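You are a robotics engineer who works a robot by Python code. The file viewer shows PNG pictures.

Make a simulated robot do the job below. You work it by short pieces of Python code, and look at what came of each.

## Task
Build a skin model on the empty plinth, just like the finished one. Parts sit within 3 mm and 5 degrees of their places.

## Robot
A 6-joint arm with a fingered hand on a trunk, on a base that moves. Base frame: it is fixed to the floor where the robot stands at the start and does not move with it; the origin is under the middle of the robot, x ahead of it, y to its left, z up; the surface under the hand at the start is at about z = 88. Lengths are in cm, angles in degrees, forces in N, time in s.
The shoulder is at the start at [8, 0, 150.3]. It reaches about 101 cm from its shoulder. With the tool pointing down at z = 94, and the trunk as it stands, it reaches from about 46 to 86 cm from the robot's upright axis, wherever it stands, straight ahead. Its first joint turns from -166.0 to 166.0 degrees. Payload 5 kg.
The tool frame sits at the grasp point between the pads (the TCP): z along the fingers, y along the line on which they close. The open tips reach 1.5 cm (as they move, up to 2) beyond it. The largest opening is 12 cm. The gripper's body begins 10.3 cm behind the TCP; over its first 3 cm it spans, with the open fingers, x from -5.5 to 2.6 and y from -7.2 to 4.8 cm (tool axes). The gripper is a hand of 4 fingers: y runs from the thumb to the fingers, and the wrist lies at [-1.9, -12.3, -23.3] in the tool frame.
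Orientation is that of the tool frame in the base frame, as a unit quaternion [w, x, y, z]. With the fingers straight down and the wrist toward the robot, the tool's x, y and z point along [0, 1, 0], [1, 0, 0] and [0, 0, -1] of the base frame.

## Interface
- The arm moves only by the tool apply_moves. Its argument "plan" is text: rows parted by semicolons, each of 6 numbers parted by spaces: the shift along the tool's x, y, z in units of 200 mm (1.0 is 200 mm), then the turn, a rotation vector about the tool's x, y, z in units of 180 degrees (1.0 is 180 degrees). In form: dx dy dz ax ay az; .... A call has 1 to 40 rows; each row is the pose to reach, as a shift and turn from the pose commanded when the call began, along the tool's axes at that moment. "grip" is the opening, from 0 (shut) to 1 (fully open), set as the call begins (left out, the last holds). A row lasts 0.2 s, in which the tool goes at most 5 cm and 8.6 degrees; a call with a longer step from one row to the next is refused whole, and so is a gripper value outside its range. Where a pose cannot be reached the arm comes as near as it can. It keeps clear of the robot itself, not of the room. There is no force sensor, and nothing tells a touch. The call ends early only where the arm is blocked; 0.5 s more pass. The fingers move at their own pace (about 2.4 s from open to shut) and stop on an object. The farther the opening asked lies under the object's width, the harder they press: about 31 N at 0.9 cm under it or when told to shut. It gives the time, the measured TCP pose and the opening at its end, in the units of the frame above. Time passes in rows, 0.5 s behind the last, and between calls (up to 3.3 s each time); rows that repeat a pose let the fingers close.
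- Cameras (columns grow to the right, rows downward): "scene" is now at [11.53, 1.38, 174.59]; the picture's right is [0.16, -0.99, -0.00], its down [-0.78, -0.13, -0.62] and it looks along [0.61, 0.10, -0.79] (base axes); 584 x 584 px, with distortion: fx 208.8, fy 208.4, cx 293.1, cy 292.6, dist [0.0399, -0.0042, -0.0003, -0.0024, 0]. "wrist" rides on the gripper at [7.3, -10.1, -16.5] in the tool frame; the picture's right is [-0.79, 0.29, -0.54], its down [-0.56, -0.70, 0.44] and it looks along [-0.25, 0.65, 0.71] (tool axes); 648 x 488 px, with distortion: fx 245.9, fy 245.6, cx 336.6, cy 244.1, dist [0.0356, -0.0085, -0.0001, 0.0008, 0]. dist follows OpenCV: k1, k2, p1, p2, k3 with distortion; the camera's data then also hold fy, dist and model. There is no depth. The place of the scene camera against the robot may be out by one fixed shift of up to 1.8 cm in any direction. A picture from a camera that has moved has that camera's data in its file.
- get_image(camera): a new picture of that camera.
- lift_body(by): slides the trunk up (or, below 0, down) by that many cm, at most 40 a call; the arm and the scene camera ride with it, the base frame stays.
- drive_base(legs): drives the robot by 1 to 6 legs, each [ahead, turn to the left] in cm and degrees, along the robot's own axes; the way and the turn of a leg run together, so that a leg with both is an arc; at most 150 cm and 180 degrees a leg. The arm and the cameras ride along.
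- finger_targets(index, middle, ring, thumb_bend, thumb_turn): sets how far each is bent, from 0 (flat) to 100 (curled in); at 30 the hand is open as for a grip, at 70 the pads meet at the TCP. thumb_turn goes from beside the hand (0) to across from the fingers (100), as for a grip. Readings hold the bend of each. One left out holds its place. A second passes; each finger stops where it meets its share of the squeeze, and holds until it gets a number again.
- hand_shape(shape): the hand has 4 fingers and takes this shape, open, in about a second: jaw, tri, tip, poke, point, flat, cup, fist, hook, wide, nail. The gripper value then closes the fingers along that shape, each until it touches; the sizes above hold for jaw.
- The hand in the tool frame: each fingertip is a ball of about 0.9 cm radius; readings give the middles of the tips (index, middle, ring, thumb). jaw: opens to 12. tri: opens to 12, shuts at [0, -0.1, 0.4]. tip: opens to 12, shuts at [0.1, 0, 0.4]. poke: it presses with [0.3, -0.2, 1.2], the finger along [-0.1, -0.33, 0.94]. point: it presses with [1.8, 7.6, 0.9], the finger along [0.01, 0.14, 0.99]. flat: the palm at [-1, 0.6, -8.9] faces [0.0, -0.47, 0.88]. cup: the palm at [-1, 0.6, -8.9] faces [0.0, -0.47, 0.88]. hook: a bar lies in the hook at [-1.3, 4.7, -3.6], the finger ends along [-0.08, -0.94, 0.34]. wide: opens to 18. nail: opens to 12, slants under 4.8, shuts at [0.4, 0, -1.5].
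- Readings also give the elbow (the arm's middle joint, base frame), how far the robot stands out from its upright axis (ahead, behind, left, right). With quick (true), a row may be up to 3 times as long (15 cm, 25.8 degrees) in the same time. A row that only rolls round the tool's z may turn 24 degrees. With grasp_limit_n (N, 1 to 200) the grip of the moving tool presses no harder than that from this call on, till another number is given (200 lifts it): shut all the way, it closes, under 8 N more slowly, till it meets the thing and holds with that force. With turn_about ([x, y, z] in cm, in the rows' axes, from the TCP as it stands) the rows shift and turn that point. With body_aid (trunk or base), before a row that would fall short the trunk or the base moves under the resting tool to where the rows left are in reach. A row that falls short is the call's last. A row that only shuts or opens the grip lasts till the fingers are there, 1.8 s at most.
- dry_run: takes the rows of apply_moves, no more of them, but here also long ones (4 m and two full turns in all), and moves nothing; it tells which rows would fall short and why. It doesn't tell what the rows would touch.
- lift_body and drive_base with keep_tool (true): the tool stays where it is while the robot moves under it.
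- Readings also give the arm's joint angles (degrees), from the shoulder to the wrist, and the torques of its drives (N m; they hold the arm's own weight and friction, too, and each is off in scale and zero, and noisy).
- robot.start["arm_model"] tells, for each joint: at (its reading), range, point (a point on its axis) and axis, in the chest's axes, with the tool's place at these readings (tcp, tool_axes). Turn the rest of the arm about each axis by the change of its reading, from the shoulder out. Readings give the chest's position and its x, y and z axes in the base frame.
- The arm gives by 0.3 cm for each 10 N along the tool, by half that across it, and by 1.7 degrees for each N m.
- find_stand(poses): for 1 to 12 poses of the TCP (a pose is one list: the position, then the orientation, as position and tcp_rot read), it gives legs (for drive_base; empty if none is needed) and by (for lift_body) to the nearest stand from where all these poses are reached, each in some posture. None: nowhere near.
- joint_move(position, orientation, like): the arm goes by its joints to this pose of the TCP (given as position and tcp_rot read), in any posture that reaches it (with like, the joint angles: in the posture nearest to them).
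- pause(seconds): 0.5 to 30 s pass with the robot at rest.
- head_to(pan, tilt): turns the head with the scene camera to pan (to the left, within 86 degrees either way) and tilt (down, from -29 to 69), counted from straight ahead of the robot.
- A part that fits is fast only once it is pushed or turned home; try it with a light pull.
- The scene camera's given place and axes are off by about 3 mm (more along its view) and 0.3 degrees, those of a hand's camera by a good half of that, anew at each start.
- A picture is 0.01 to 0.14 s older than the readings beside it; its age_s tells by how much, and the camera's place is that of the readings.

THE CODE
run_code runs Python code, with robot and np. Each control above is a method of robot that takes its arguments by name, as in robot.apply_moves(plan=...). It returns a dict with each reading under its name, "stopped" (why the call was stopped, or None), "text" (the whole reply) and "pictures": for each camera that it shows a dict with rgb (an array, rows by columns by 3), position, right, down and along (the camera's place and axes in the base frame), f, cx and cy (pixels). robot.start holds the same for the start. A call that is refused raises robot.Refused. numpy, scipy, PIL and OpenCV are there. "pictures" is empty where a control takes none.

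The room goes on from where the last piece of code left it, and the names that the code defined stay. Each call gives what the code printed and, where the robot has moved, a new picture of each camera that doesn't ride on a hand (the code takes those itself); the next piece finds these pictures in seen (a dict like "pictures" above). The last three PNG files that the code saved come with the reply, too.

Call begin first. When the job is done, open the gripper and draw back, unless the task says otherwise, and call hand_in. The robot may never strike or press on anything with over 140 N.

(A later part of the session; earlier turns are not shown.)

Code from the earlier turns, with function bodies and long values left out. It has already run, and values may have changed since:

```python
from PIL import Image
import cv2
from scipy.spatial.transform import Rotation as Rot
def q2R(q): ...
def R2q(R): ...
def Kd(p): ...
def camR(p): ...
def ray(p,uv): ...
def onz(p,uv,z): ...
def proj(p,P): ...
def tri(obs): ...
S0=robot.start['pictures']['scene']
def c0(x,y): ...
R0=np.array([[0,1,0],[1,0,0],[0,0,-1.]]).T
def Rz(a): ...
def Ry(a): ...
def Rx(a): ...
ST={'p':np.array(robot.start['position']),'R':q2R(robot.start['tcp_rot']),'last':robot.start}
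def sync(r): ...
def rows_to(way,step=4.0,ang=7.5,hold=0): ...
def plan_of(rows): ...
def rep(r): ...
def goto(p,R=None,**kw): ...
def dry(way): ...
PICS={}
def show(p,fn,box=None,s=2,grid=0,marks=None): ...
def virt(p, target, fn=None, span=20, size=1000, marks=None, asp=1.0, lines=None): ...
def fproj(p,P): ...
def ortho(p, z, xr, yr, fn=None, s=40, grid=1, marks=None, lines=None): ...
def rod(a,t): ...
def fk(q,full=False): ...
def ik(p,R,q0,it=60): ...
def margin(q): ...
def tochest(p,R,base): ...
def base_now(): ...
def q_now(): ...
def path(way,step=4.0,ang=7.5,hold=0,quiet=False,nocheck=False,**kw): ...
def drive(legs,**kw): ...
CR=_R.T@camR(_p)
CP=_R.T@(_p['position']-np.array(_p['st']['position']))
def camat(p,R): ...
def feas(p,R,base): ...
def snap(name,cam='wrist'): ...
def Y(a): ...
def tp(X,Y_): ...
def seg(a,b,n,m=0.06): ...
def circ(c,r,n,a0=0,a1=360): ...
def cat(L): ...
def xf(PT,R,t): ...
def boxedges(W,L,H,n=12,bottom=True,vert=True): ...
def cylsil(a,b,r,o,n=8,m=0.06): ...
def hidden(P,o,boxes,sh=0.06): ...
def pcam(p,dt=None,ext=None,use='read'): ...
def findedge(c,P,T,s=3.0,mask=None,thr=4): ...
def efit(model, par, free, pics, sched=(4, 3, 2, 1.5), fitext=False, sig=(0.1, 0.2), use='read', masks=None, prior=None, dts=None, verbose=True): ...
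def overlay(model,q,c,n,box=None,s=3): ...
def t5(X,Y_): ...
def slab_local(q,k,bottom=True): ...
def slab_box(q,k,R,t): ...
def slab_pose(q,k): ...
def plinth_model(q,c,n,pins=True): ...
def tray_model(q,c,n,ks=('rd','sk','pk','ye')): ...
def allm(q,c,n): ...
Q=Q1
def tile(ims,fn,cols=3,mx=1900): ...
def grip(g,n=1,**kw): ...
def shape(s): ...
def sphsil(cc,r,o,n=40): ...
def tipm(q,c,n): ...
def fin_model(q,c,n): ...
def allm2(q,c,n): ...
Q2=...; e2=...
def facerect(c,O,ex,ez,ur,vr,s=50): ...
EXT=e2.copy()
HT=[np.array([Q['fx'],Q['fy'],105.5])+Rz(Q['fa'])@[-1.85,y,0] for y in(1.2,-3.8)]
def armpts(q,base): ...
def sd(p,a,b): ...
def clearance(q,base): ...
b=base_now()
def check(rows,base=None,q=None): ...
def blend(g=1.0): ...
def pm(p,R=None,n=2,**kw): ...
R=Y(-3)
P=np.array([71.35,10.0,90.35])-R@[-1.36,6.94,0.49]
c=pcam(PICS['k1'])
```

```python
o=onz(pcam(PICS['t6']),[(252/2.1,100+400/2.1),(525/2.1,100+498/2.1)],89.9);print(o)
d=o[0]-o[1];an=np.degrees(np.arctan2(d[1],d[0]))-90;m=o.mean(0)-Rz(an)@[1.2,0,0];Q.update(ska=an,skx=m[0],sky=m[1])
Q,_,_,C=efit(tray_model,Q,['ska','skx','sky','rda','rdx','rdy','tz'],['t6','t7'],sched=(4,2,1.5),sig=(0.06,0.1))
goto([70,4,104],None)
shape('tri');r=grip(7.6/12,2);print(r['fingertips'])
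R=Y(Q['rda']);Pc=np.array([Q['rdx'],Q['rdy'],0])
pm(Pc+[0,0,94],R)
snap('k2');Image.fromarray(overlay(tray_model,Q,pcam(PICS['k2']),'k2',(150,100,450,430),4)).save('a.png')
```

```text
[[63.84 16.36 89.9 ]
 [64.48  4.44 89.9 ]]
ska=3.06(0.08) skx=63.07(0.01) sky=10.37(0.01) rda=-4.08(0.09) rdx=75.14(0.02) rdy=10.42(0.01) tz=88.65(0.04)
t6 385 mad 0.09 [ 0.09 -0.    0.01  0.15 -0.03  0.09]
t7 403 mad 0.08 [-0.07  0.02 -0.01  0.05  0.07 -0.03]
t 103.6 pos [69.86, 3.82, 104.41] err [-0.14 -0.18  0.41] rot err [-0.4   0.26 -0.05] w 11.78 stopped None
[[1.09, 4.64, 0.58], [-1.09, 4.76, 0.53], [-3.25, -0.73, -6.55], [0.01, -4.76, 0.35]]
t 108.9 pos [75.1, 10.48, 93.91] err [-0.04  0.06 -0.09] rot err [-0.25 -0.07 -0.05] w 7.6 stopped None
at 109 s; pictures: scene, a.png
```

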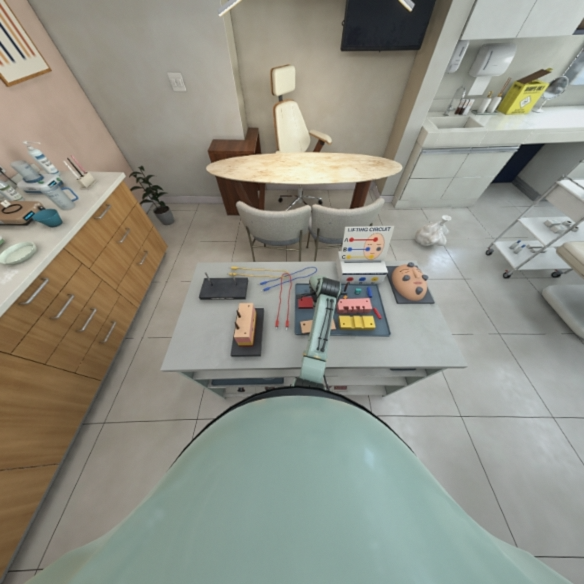

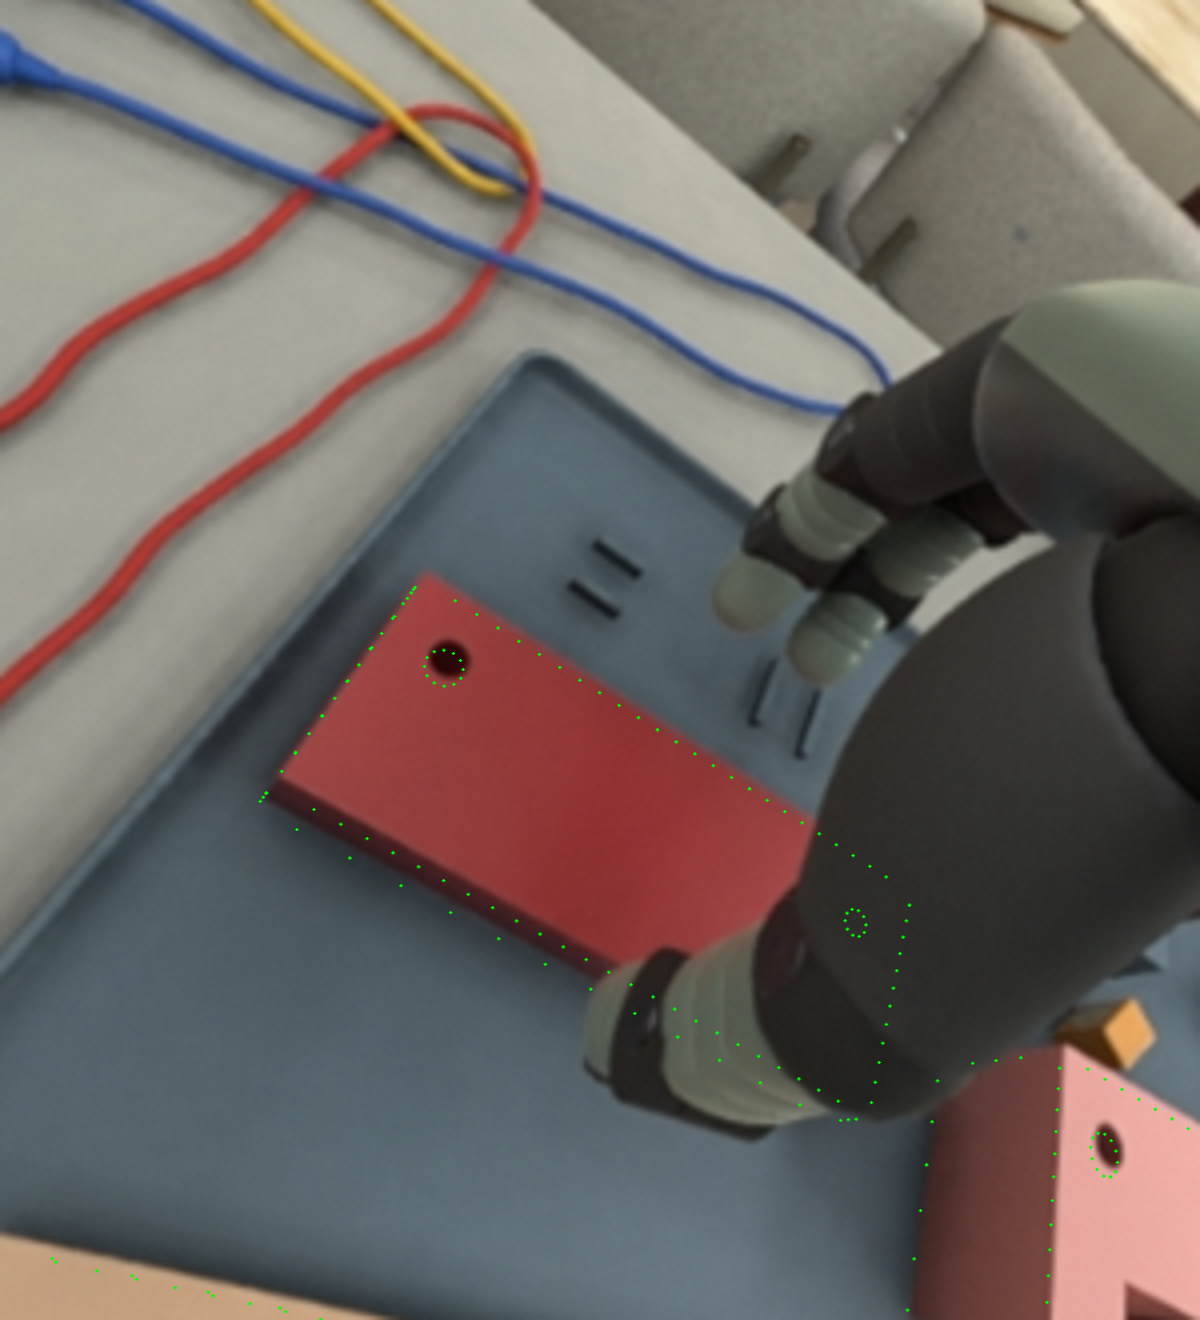

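```python
def handmask(name,grow=0):
    ft=np.array(PICS[name]['st']['fingertips']);c=camat(np.zeros(3),np.eye(3));M=np.zeros((488,648),np.uint8)
    def cap(a,b,ra,rb):
        for t in np.linspace(0,1,12):
            p=np.array(a)*(1-t)+np.array(b)*t;r=ra*(1-t)+rb*t
            cv2.fillConvexPoly(M,np.round(fproj(c,sphsil(p,r,c['position'],20)[0])).astype(np.int32),1)
    th=ft[3];k=th+[0,-1.3 if th[2]>-0.8 else -2.6,-2.3 if th[2]>-0.8 else -0.6]
    cap(th,k,1.25,1.55);m=np.array([0.2,k[1]*0.6-1.6,-5.0]);cap(k,m,1.55,1.75);cap(m,[0,-4.2,-9],1.8,2.2)
    for f in ft[:3]:
        k=f+[0,1.3,-2.6] if f[2]>-0.8 else f+[0,2.4,-1.5];cap(f,k,1.1,1.3);cap(k,[f[0],3.5,-9],1.3,1.5)
    cv2.fillPoly(M,[np.array([(648,215),(470,172),(410,165),(390,200),(420,240),(465,320),(520,400),(620,488),(648,488)])],1)
    if grow: M=cv2.dilate(M,np.ones((2*grow+1,)*2,np.uint8))
    return M
class MK(dict):
    def get(self,n,d=None):
        if n not in self: self[n]=handmask(n,1)
        return self[n]
MASK=MK()
for n in['k2']:
    _,_,D,C=efit(tray_model,Q,[],[n],sched=(5,3,2,1.5),sig=(0.5,1),masks=MASK)
    print(C[n]['tool'][0],PICS[n]['cmd'][0],PICS[n]['st']['position'])
_,_,D,C1_=efit(lambda q,c,n:tray_model(q,c,n),Q,[],['k1'],sched=(5,3,2,1.5),sig=(0.5,1))
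print(C1_['k1']['tool'][0],PICS['k1']['cmd'][0],PICS['k1']['st']['position'])
im=overlay(tray_model,Q,C['k2'],'k2',(0,0,648,488),2.5);m=cv2.resize(MASK.get('k2'),im.shape[1::-1]);im[cv2.Canny(m*255,50,100)>0]=(255,0,255);Image.fromarray(im).save('a.png')
```

```text
k2 263 mad 0.12 [-0.18 -0.01 -0.13  0.13 -0.11  0.07]
[75.19 10.52 93.89] [75.14 10.42 94.  ] [75.1, 10.48, 93.91]

k1 273 mad 0.09 [ 0.02  0.15 -0.01  0.1  -0.06  0.06]
[64.44 11.77 92.91] [64.49 11.72 92.84] [64.42, 11.77, 92.91]
at 109 s; pictures: a.png
```

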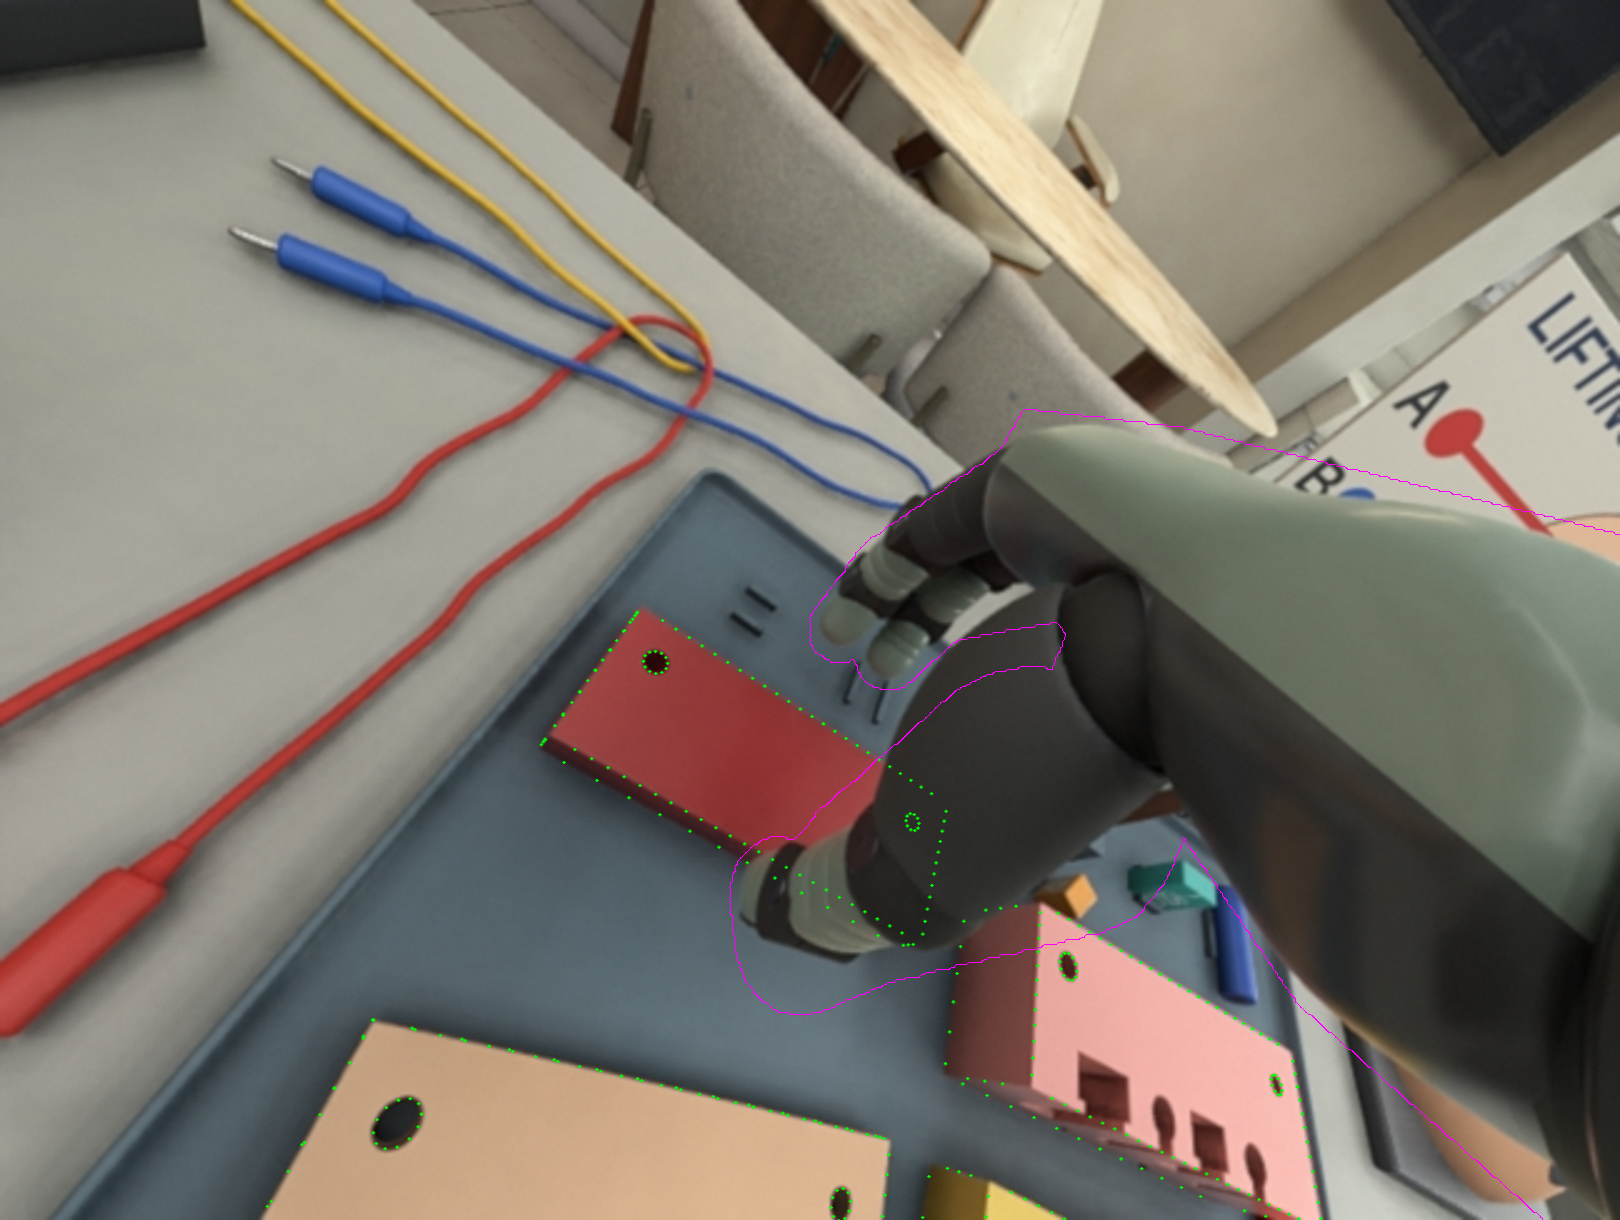

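```python
def pcam(p,dt=None,ext=None,use='read'):
    tR=camR(p)@CR.T; tp_=p['position']-tR@CP
    R2=q2R(p['st']['tcp_rot']); tR=Rot.from_rotvec(0.5*Rot.from_matrix(R2@tR.T).as_rotvec()).as_matrix()@tR; tp_=0.35*tp_+0.65*np.array(p['st']['position'])
    if dt is not None: tp_=tp_+dt[:3]; tR=Rot.from_rotvec(np.radians(dt[3:])).as_matrix()@tR
    e=EXT if ext is None else ext
    M=tR@Rot.from_rotvec(np.radians(e[3:])).as_matrix()@CR
    c=dict(p);c.update(position=tp_+tR@(CP+e[:3]),right=M[:,0],down=M[:,1],along=M[:,2],tool=(tp_,tR));return c
def handmask(name,grow=0):
    ft=np.array(PICS[name]['st']['fingertips']);c=camat(np.zeros(3),np.eye(3));M=np.zeros((488,648),np.uint8)
    def cap(a,b,ra,rb):
        for t in np.linspace(0,1,12):
            p=np.array(a)*(1-t)+np.array(b)*t;r=ra*(1-t)+rb*t
            cv2.fillConvexPoly(M,np.round(fproj(c,sphsil(p,r,c['position'],20)[0])).astype(np.int32),1)
    th=ft[3];k=th+[0,-0.6 if th[2]>-0.8 else -2.2,-2.3 if th[2]>-0.8 else -0.8]
    cap(th,k,1.15,1.45);m=np.array([0.2,k[1]*0.7-0.6,-5.0]);cap(k,m,1.45,1.6);cap(m,[0,-3.0,-8],1.8,2.3)
    for f in ft[:3]:
        k=f+[0,1.3,-2.6] if f[2]>-0.8 else f+[0,2.4,-1.5];cap(f,k,1.05,1.3);cap(k,[f[0],3.5,-9],1.3,1.5)
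    cv2.fillPoly(M,[np.array([(648,215),(470,172),(410,165),(390,200),(380,260),(465,320),(520,400),(620,488),(648,488)])],1)
    if grow: M=cv2.dilate(M,np.ones((2*grow+1,)*2,np.uint8))
    return M
MASK.clear()
goto(Pc+[-0.03,-0.06,90.3],None,step=1.0,hold=1)
snap('k3')
r=grip(0,6,grasp_limit_n=20);rep(r);print(r['fingertips'])
snap('k4')
goto(Pc+[0,0,94],None,step=0.8);print(ST['last']['fingertips'])
snap('k5')
tile([show(n,None,(200,200,420,420),2.8) for n in('k3','k4','k5')],'a.png',3)
```

```text
t 110.1 pos [75.36, 10.41, 90.16] err [ 0.25  0.05 -0.14] rot err [-0.25 -0.07 -0.05] w 7.6 stopped None
t 112.8 pos [75.35, 10.41, 90.17] err [ 0.24  0.05 -0.13] rot err [-0.25 -0.07 -0.05] w 4.79 stopped None
[[1.09, 3.19, 0.52], [-1.09, 3.23, 0.48], [-3.25, -0.59, -7.67], [0.04, -3.77, 0.37]]
t 114.3 pos [75.32, 10.47, 93.85] err [ 0.18  0.05 -0.15] rot err [-0.25 -0.07 -0.05] w 4.81 stopped None
[[1.09, 3.19, 0.52], [-1.09, 3.23, 0.48], [-3.33, -0.54, -7.8], [0.04, -3.77, 0.37]]
at 114 s; pictures: scene, a.png
```

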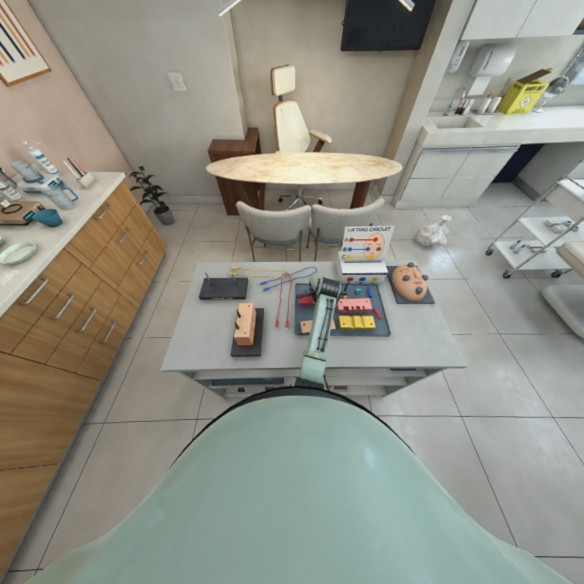

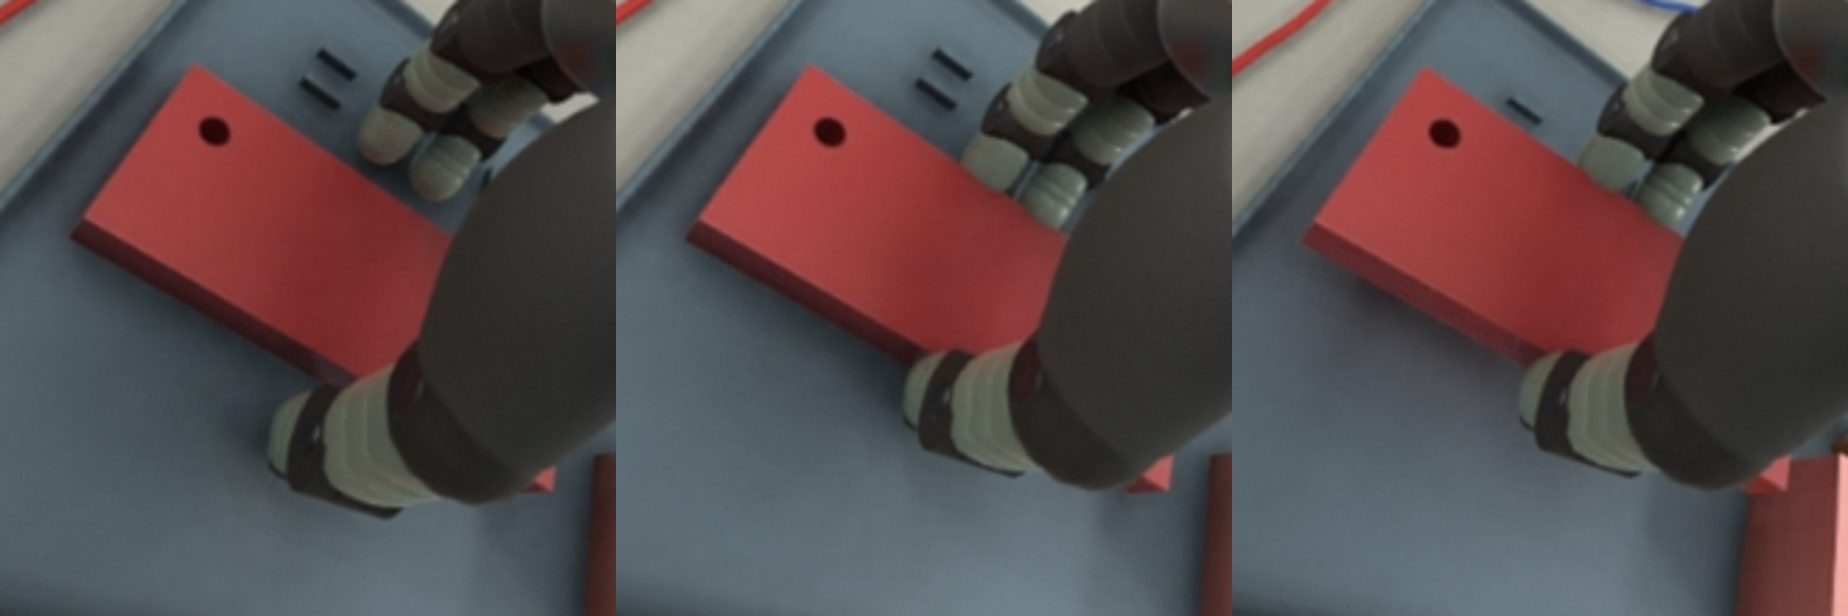

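```python
Q.update(rdH=1.57,skH=1.18,pkH=4.2,yeH=2.87,tz=88.66)
G={}
def set_held(R,t,tool):
    tp_,tR=tool;G['R']=tR.T@R;G['t']=tR.T@(t-tp_)
    Q.update(gx=0,gy=0,gz=0,ga=0,gb=0,gc=0)
def held_pose(q,tool):
    tp_,tR=tool;R=tR@G['R'];t=tp_+tR@G['t']
    return R@Rot.from_rotvec(np.radians([q['ga'],q['gb'],q['gc']])).as_matrix(),t+R@[q['gx'],q['gy'],q['gz']]
GK=['gx','gy','gz','ga','gb','gc']
def commit_held(q):
    G['R'],G['t']=held_pose(q,(np.zeros(3),np.eye(3)));Q.update({k:0 for k in GK})
STACK=[]
def stack_pose(q,k):
    z=q['pz']+sum(q[j+'H'] for j in ['rd','ye','pk','sk'][:['rd','ye','pk','sk'].index(k)+1])
    return Rz(q['pa']+q.get(k+'da',0)),np.array([q['px'],q['py'],z])+Rz(q['pa'])@[q.get(k+'dx',0),q.get(k+'dy',0),q.get(k+'dz',0)]
def site_model(q,c,n):
    P,T,B=plinth_model(q,c,n);E=[(P,T)]
    for k in STACK:
        R,t=stack_pose(q,k);E.append(xf(slab_local(q,k,bottom=(k=='rd')),R,t));B.append(slab_box(q,k,R,t))
    return (*cat(E),B)
def with_held(base):
    def m(q,c,n):
        R,t=held_pose(q,c['tool']);k=G['k']
        if k in('rd','ye','pk','sk'): E=[xf(slab_local(q,k),R,t)];B=[slab_box(q,k,R,t)]
        else: PT,B=G['fn'](q,c,R,t);E=[PT]
        if base:
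            P,T,B2=base(q,c,n);E.append((P,T));B=B+B2
        return (*cat(E),B)
    return m
def gprior(st=0.12,sr=0.8): return {k:(0,st if k in GK[:3] else sr) for k in GK}
def eul(R): return np.degrees(Rot.from_matrix(R).as_rotvec())
_,_,D,C=efit(tray_model,Q,[],['k3','k4'],sched=(4,2,1.5),sig=(0.1,0.15),masks=MASK)
G['k']='rd';set_held(*slab_pose(Q,'rd'),C['k4']['tool']);print(G['t'],eul(R0@G['R']))
q,_,_,C=efit(with_held(None),Q,GK,['k5'],sched=(3,2,1.5),sig=None,masks=MASK,prior=gprior())
commit_held(q);print(G['t'],eul(R0@G['R']))
def tool_for(R,t):
    tR=R@G['R'].T;return t-tR@G['t'],tR
def site(z,k): # pose of slab k with its bottom at height z over the pins
    return Rz(Q['pa']),np.array([Q['px'],Q['py'],z+Q[k+'H']])
P,R=tool_for(*site(101.6,'rd'))
path([([75,10.5,106],None),([86,32,106],R),(P+[0,0,2],R)],step=3);blend();pm(P,R)
snap('r1')
q,_,D,C=efit(with_held(site_model),Q,GK,['r1'],sched=(3,2,1.5),sig=(0.1,0.15),masks=MASK,prior=gprior(0.05,0.4))
Rh,th=held_pose(q,C['r1']['tool']);print(th-site(101.6,'rd')[1],eul(Rh@Rz(Q['pa']).T))
Image.fromarray(overlay(with_held(site_model),q,C['r1'],'r1',(150,170,430,430),5)).save('a.png')
```

```text
k3 228 mad 0.13 [-0.08  0.    0.01  0.12 -0.1  -0.03]
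k4 228 mad 0.16 [-0.07  0.01  0.03  0.2  -0.15 -0.06]
[-0.03 -0.15 -0.02] [-0.07  0.22  0.19]
gx=-0.00(0.02) gy=-0.01(0.01) gz=-0.01(0.04) ga=-0.19(0.36) gb=0.35(0.41) gc=0.48(0.19)
k5 73 mad 0.13 None
[-0.04 -0.15 -0.01] [-0.26  0.57  0.67]
t 119.2 pos [87.48, 53.9, 105.17] err [0.02 0.09 0.01] rot err [ 0.33 -0.01 -0.03] w 4.76 stopped None
t 121.0 pos [87.46, 53.67, 103.04] err [ 0.   -0.14 -0.12] rot err [ 0.01  0.01 -0.03] w 4.76 stopped None
gx=0.03(0.02) gy=0.01(0.01) gz=-0.03(0.03) ga=0.03(0.26) gb=0.21(0.30) gc=-0.25(0.15)
r1 128 mad 0.14 [ 0.03  0.02  0.01  0.03 -0.02 -0.02]
[ 0.12 -0.09 -0.13] [ 0.03  0.12 -0.34]
at 121 s; pictures: scene, a.png
```

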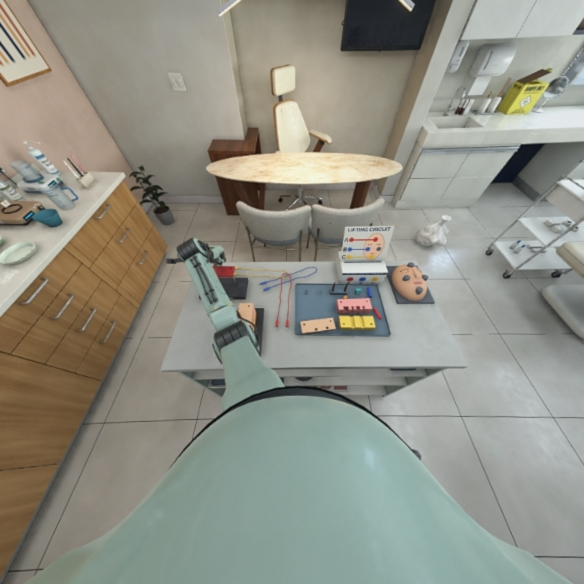

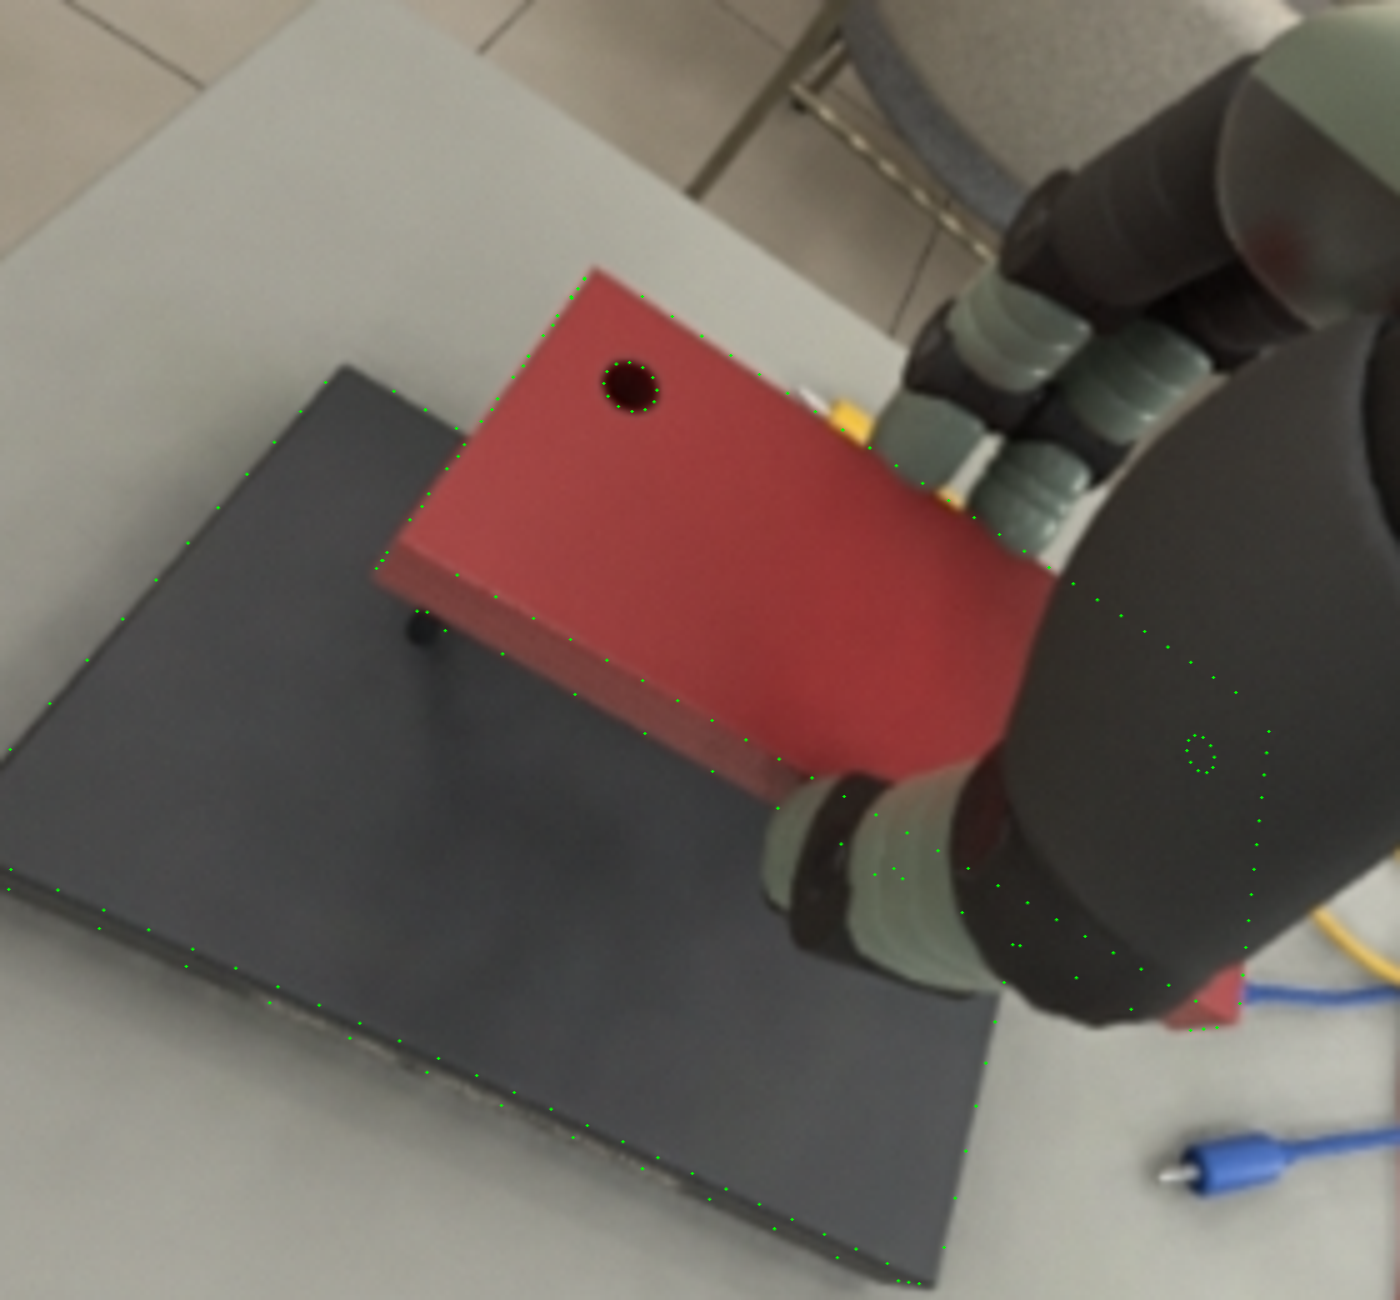

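```python
_hm=handmask
class MK(dict):
    def get(self,n,d=None):
        if n not in self:
            M=_hm(n,1);h=cv2.cvtColor(PICS[n]['rgb'],cv2.COLOR_RGB2HSV)
            sat=((h[...,1]>60)&(h[...,2]>110)).astype(np.uint8);sat=cv2.morphologyEx(sat,cv2.MORPH_OPEN,np.ones((3,3),np.uint8))
            M[cv2.dilate(sat,np.ones((3,3),np.uint8))>0]=0;self[n]=M
        return self[n]
MASK=MK();CNT=[0]
def look(target,base=site_model,st=0.08,sr=0.6,commit=True,verbose=False,sched=(3,2,1.5)):
    CNT[0]+=1;n='s%d'%CNT[0];snap(n)
    q,_,D,C=efit(with_held(base),Q,GK,[n],sched=sched,sig=(0.08,0.15),masks=MASK,prior=gprior(st,sr),verbose=verbose)
    Rh,th=held_pose(q,C[n]['tool']);Rt,tt=target
    print(n,'off',Rt.T@(th-tt),'rot',eul(Rt.T@Rh),'| slip',np.array([q[k] for k in GK]),'| dt',D[n][:3])
    im=overlay(with_held(base),q,C[n],n,(190,190,420,420),4)
    if commit: commit_held(q)
    LK.update(n=n,tool=C[n]['tool'],im=im,obj=(Rh,th),cam=C[n]);return im
LK={}
def servo(target,gain=1.0,step=0.5,hold=1,**kw):
    P,R=tool_for(*target);tp_,tR=LK['tool']
    dR=Rot.from_rotvec(gain*Rot.from_matrix(R@tR.T).as_rotvec()).as_matrix();d=P-tp_;d[:2]*=gain
    return goto(ST['p']+d,dR@ST['R'],step=step,hold=hold,**kw)
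ims=[]
look(site(101.6,'rd'),verbose=True)
servo(site(100.8,'rd'));ims.append(look(site(100.8,'rd')))
servo(site(100.7,'rd'),0.7);ims.append(look(site(100.7,'rd')))
tile(ims,'a.png',2)
```

```text
gx=0.04(0.02) gy=0.01(0.01) gz=-0.04(0.04) ga=-0.04(0.32) gb=0.32(0.37) gc=-0.29(0.17)
s1 128 mad 0.14 [ 0.03  0.02  0.01  0.04 -0.03 -0.02]
s1 off [ 0.13 -0.08 -0.14] rot [-0.04  0.22 -0.38] | slip [ 0.04  0.01 -0.04 -0.04  0.32 -0.29] | dt [0.03 0.02 0.01]
t 121.7 pos [87.48, 53.79, 102.5] err [ 0.15 -0.11 -0.01] rot err [-0.1   0.15  0.23] w 4.76 stopped None
s2 off [ 0.06 -0.02  0.11] rot [-0.23  0.25  0.15] | slip [ 0.    0.   -0.01 -0.12  0.05 -0.04] | dt [ 0.02 -0.   -0.01]
t 122.5 pos [87.26, 53.83, 102.26] err [-0.03 -0.08 -0.04] rot err [ 0.14 -0.08  0.18] w 4.76 stopped None
s3 off [ 0.01  0.04 -0.06] rot [ 0.2  -0.22  0.1 ] | slip [ 0.   -0.   -0.   -0.03  0.04 -0.01] | dt [ 0.15 -0.02  0.03]
at 123 s; pictures: scene, a.png
```

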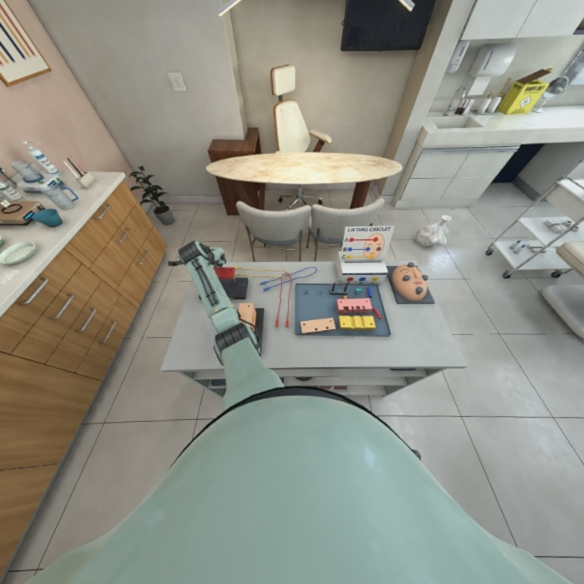

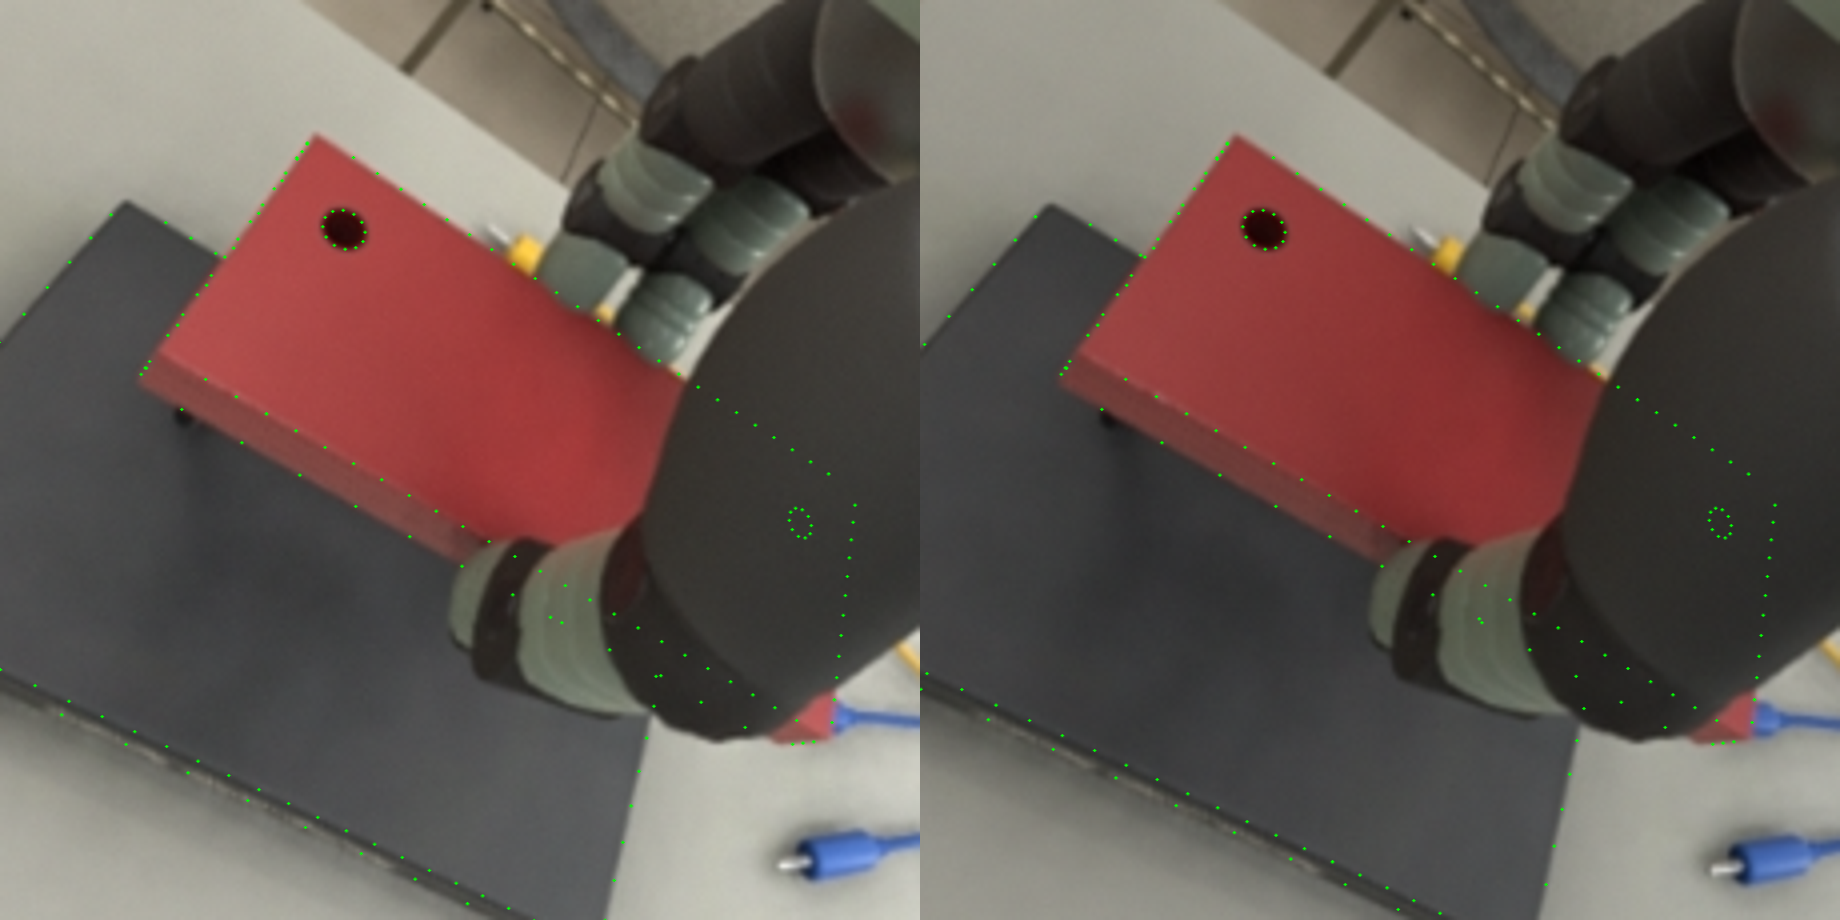

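```python
def lower(k,zs,gain=0.0,step=0.3,lim=(0.12,1.2)):
    ims=[]
    for z in zs:
        g0=(G['R'].copy(),G['t'].copy())
        servo(site(z,k),gain,step=step,quiet=True);ims.append(look(site(z,k)))
        sl=np.linalg.norm(G['t']-g0[1]);sr=np.linalg.norm(eul(G['R']@g0[0].T));dz=LK['obj'][1][2]-site(z,k)[1][2]
        print('  z',z,'torq',ST['last']['joint torques'])
        if sl>lim[0] or sr>lim[1] or dz>0.3: print('CHECK',sl,sr,dz);break
    return ims
ims=lower('rd',[100.3,99.9,99.4,98.6])
tile(ims[-2:],'a.png',2)
```

```text
s4 off [ 0.    0.12 -0.04] rot [ 0.14 -0.1   0.07] | slip [ 0.    0.   -0.01 -0.02  0.09 -0.01] | dt [ 0.04 -0.06  0.03]
  z 100.3 torq [-0.61, 41.98, 0.55, 12.27, -0.48, 1.2, -0.17]
s5 off [-0.04  0.06 -0.02] rot [ 0.14 -0.08  0.1 ] | slip [ 0.   -0.01 -0.01 -0.    0.02  0.07] | dt [ 0.08 -0.04  0.02]
  z 99.9 torq [-0.73, 41.4, 0.18, 11.51, -0.3, 1.22, -0.04]
s6 off [-0.02  0.06  0.01] rot [ 0.13 -0.18  0.25] | slip [-0.01 -0.01  0.   -0.02 -0.1   0.13] | dt [-0.   -0.   -0.06]
  z 99.4 torq [-1.11, 40.23, 0.77, 12.82, -0.26, 1.28, -0.19]
s7 off [ 0.01 -0.01 -0.06] rot [ 0.2   0.   -0.28] | slip [ 0.01  0.02 -0.    0.09  0.17 -0.59] | dt [ 0.05 -0.01 -0.05]
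  z 98.6 torq [-0.79, 40.09, 0.88, 12.62, -0.41, 1.06, -0.08]
at 126 s; pictures: scene, a.png
```

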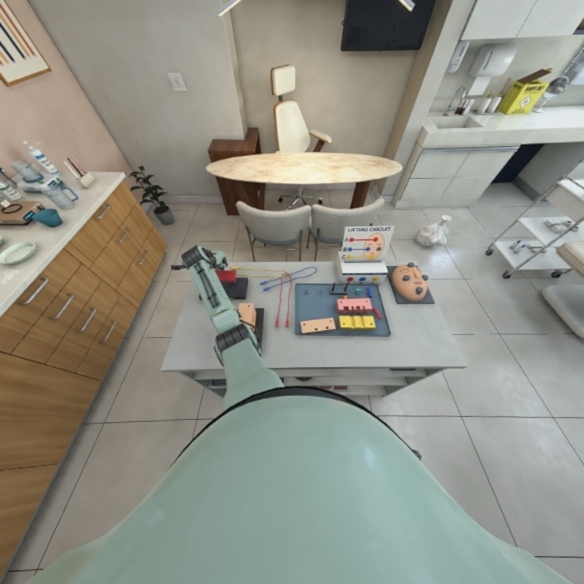

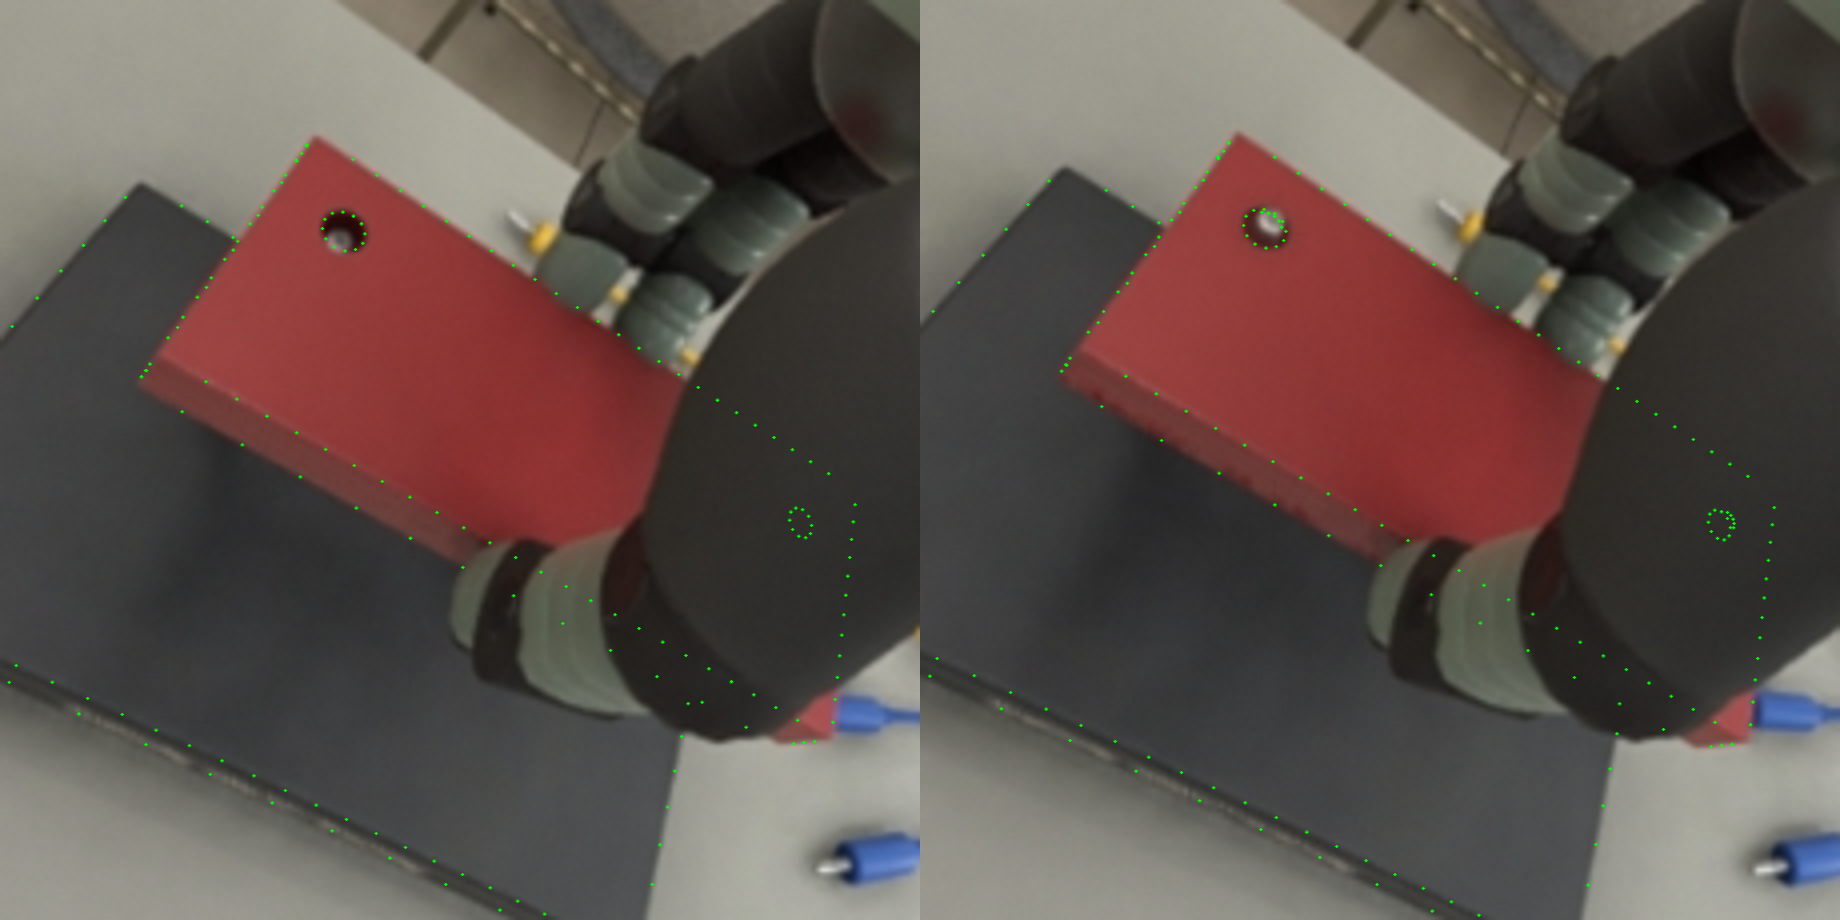

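```python
ims=lower('rd',[97,95,93,91.6,90.9],gain=0.0,step=0.5)
tile(ims[-2:],'a.png',2);print(ST['last']['fingertips'])
```

```text
s8 off [-0.    0.03  0.06] rot [ 0.41 -0.16 -0.23] | slip [ 0.   -0.   -0.02  0.24 -0.12 -0.02] | dt [ 0.11  0.03 -0.04]
  z 97 torq [-0.34, 39.65, 1.08, 12.39, -0.55, 1.22, -0.05]
s9 off [-0.04  0.06  0.01] rot [ 0.26 -0.27  0.16] | slip [-0.   -0.03  0.01 -0.18 -0.07  0.46] | dt [ 0.1  -0.04  0.02]
  z 95 torq [-1.06, 41.9, 0.79, 12.5, -0.44, 1.3, -0.06]
s10 off [-0.05  0.05  0.02] rot [ 0.49 -0.44  0.31] | slip [-0.02 -0.    0.05  0.15 -0.22  0.17] | dt [ 0.04 -0.03 -0.03]
  z 93 torq [-0.39, 40.93, 0.68, 13.07, -0.37, 1.19, -0.16]
s11 off [-0.01  0.03 -0.01] rot [ 0.69 -0.48  0.3 ] | slip [-0.    0.    0.01  0.17 -0.03 -0.03] | dt [ 0.11 -0.01  0.02]
  z 91.6 torq [-0.62, 42.24, 1.15, 12.73, -0.62, 1.21, -0.14]
s12 off [0.01 0.05 0.03] rot [ 0.77 -0.28  0.27] | slip [-0.   -0.    0.01  0.07  0.06  0.01] | dt [ 0.07 -0.08 -0.06]
  z 90.9 torq [-0.55, 41.29, 0.47, 12.73, -0.46, 1.21, -0.12]
[[1.09, 3.19, 0.52], [-1.25, 3.29, 0.49], [-3.33, -0.54, -7.8], [0.06, -3.67, 0.3]]
at 132 s; pictures: scene, a.png
```

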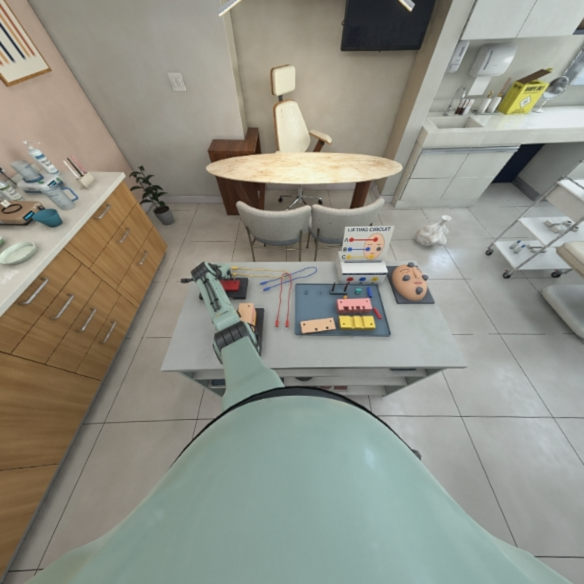

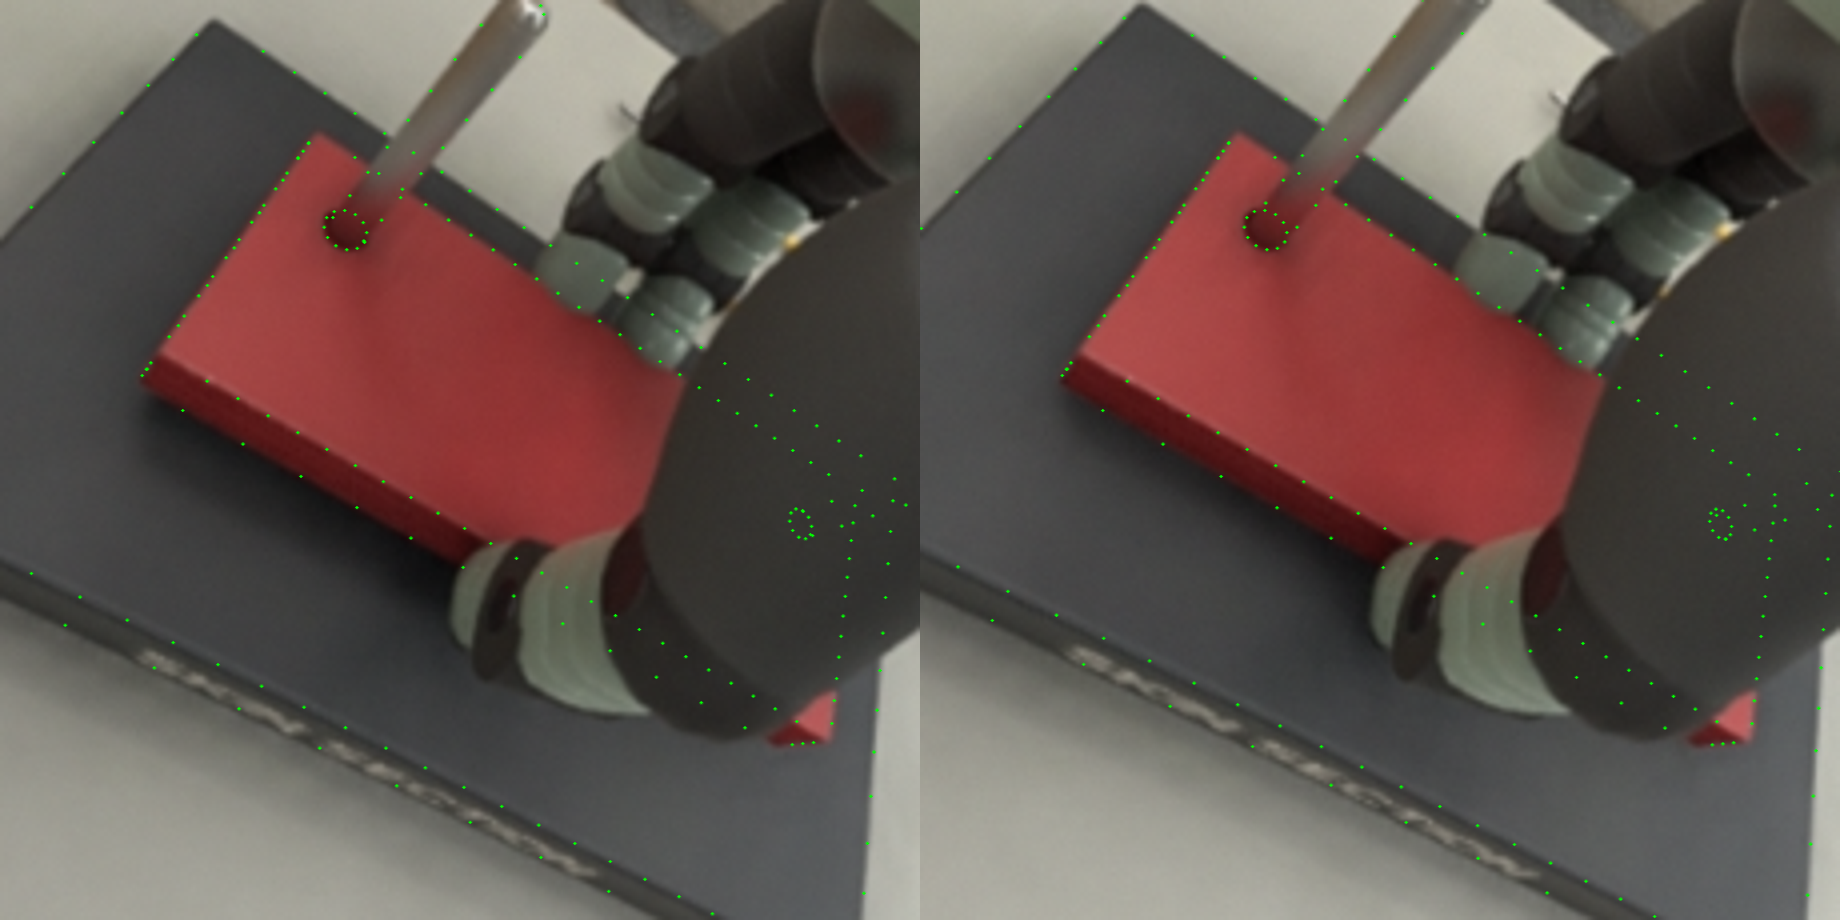

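```python
ims=lower('rd',[90.62],step=0.2)
r=grip(7.6/12,5);print(r['fingertips'],r['width'])
goto(ST['p']+[0,0,12],None,step=2);blend()
goto([84,47,104],Y(-4));snap('c1')
STACK[:]=['rd'];Q.update({k+s:0 for k in('rd','ye','pk','sk') for s in('dx','dy','dz','da')})
Q,_,D,C=efit(site_model,Q,['rddx','rddy','rddz','rdda'],['c1'],sched=(3,2,1.5),sig=(0.08,0.15),masks=MASK)
Image.fromarray(overlay(site_model,Q,C['c1'],'c1',None,4)).save('a.png')
```

```text
s13 off [ 0.01 -0.01  0.21] rot [ 0.64 -0.08  0.36] | slip [ 0.    0.    0.01 -0.19  0.21  0.11] | dt [ 0.15 -0.02 -0.03]
  z 90.62 torq [-1.03, 38.32, 1.21, 11.18, -0.2, 0.71, -0.2]
[[1.2, 4.76, 0.56], [-1.07, 4.72, 0.4], [-3.29, -0.93, -6.61], [0.0, -4.79, 0.29]] 7.59
t 136.1 pos [87.06, 53.84, 104.26] err [-0.23 -0.07 -0.02] rot err [ 0.22 -0.17  0.26] w 7.59 stopped None
t 136.9 pos [84.13, 46.98, 104.02] err [ 0.13 -0.02  0.02] rot err [-0.34 -0.31 -0.21] w 7.59 stopped None
rddx=0.00(0.02) rddy=-0.03(0.02) rddz=0.21(0.05) rdda=-0.00(0.15)
c1 239 mad 0.10 [ 0.07 -0.03  0.03  0.04 -0.09 -0.07]
at 137 s; pictures: scene, a.png
```

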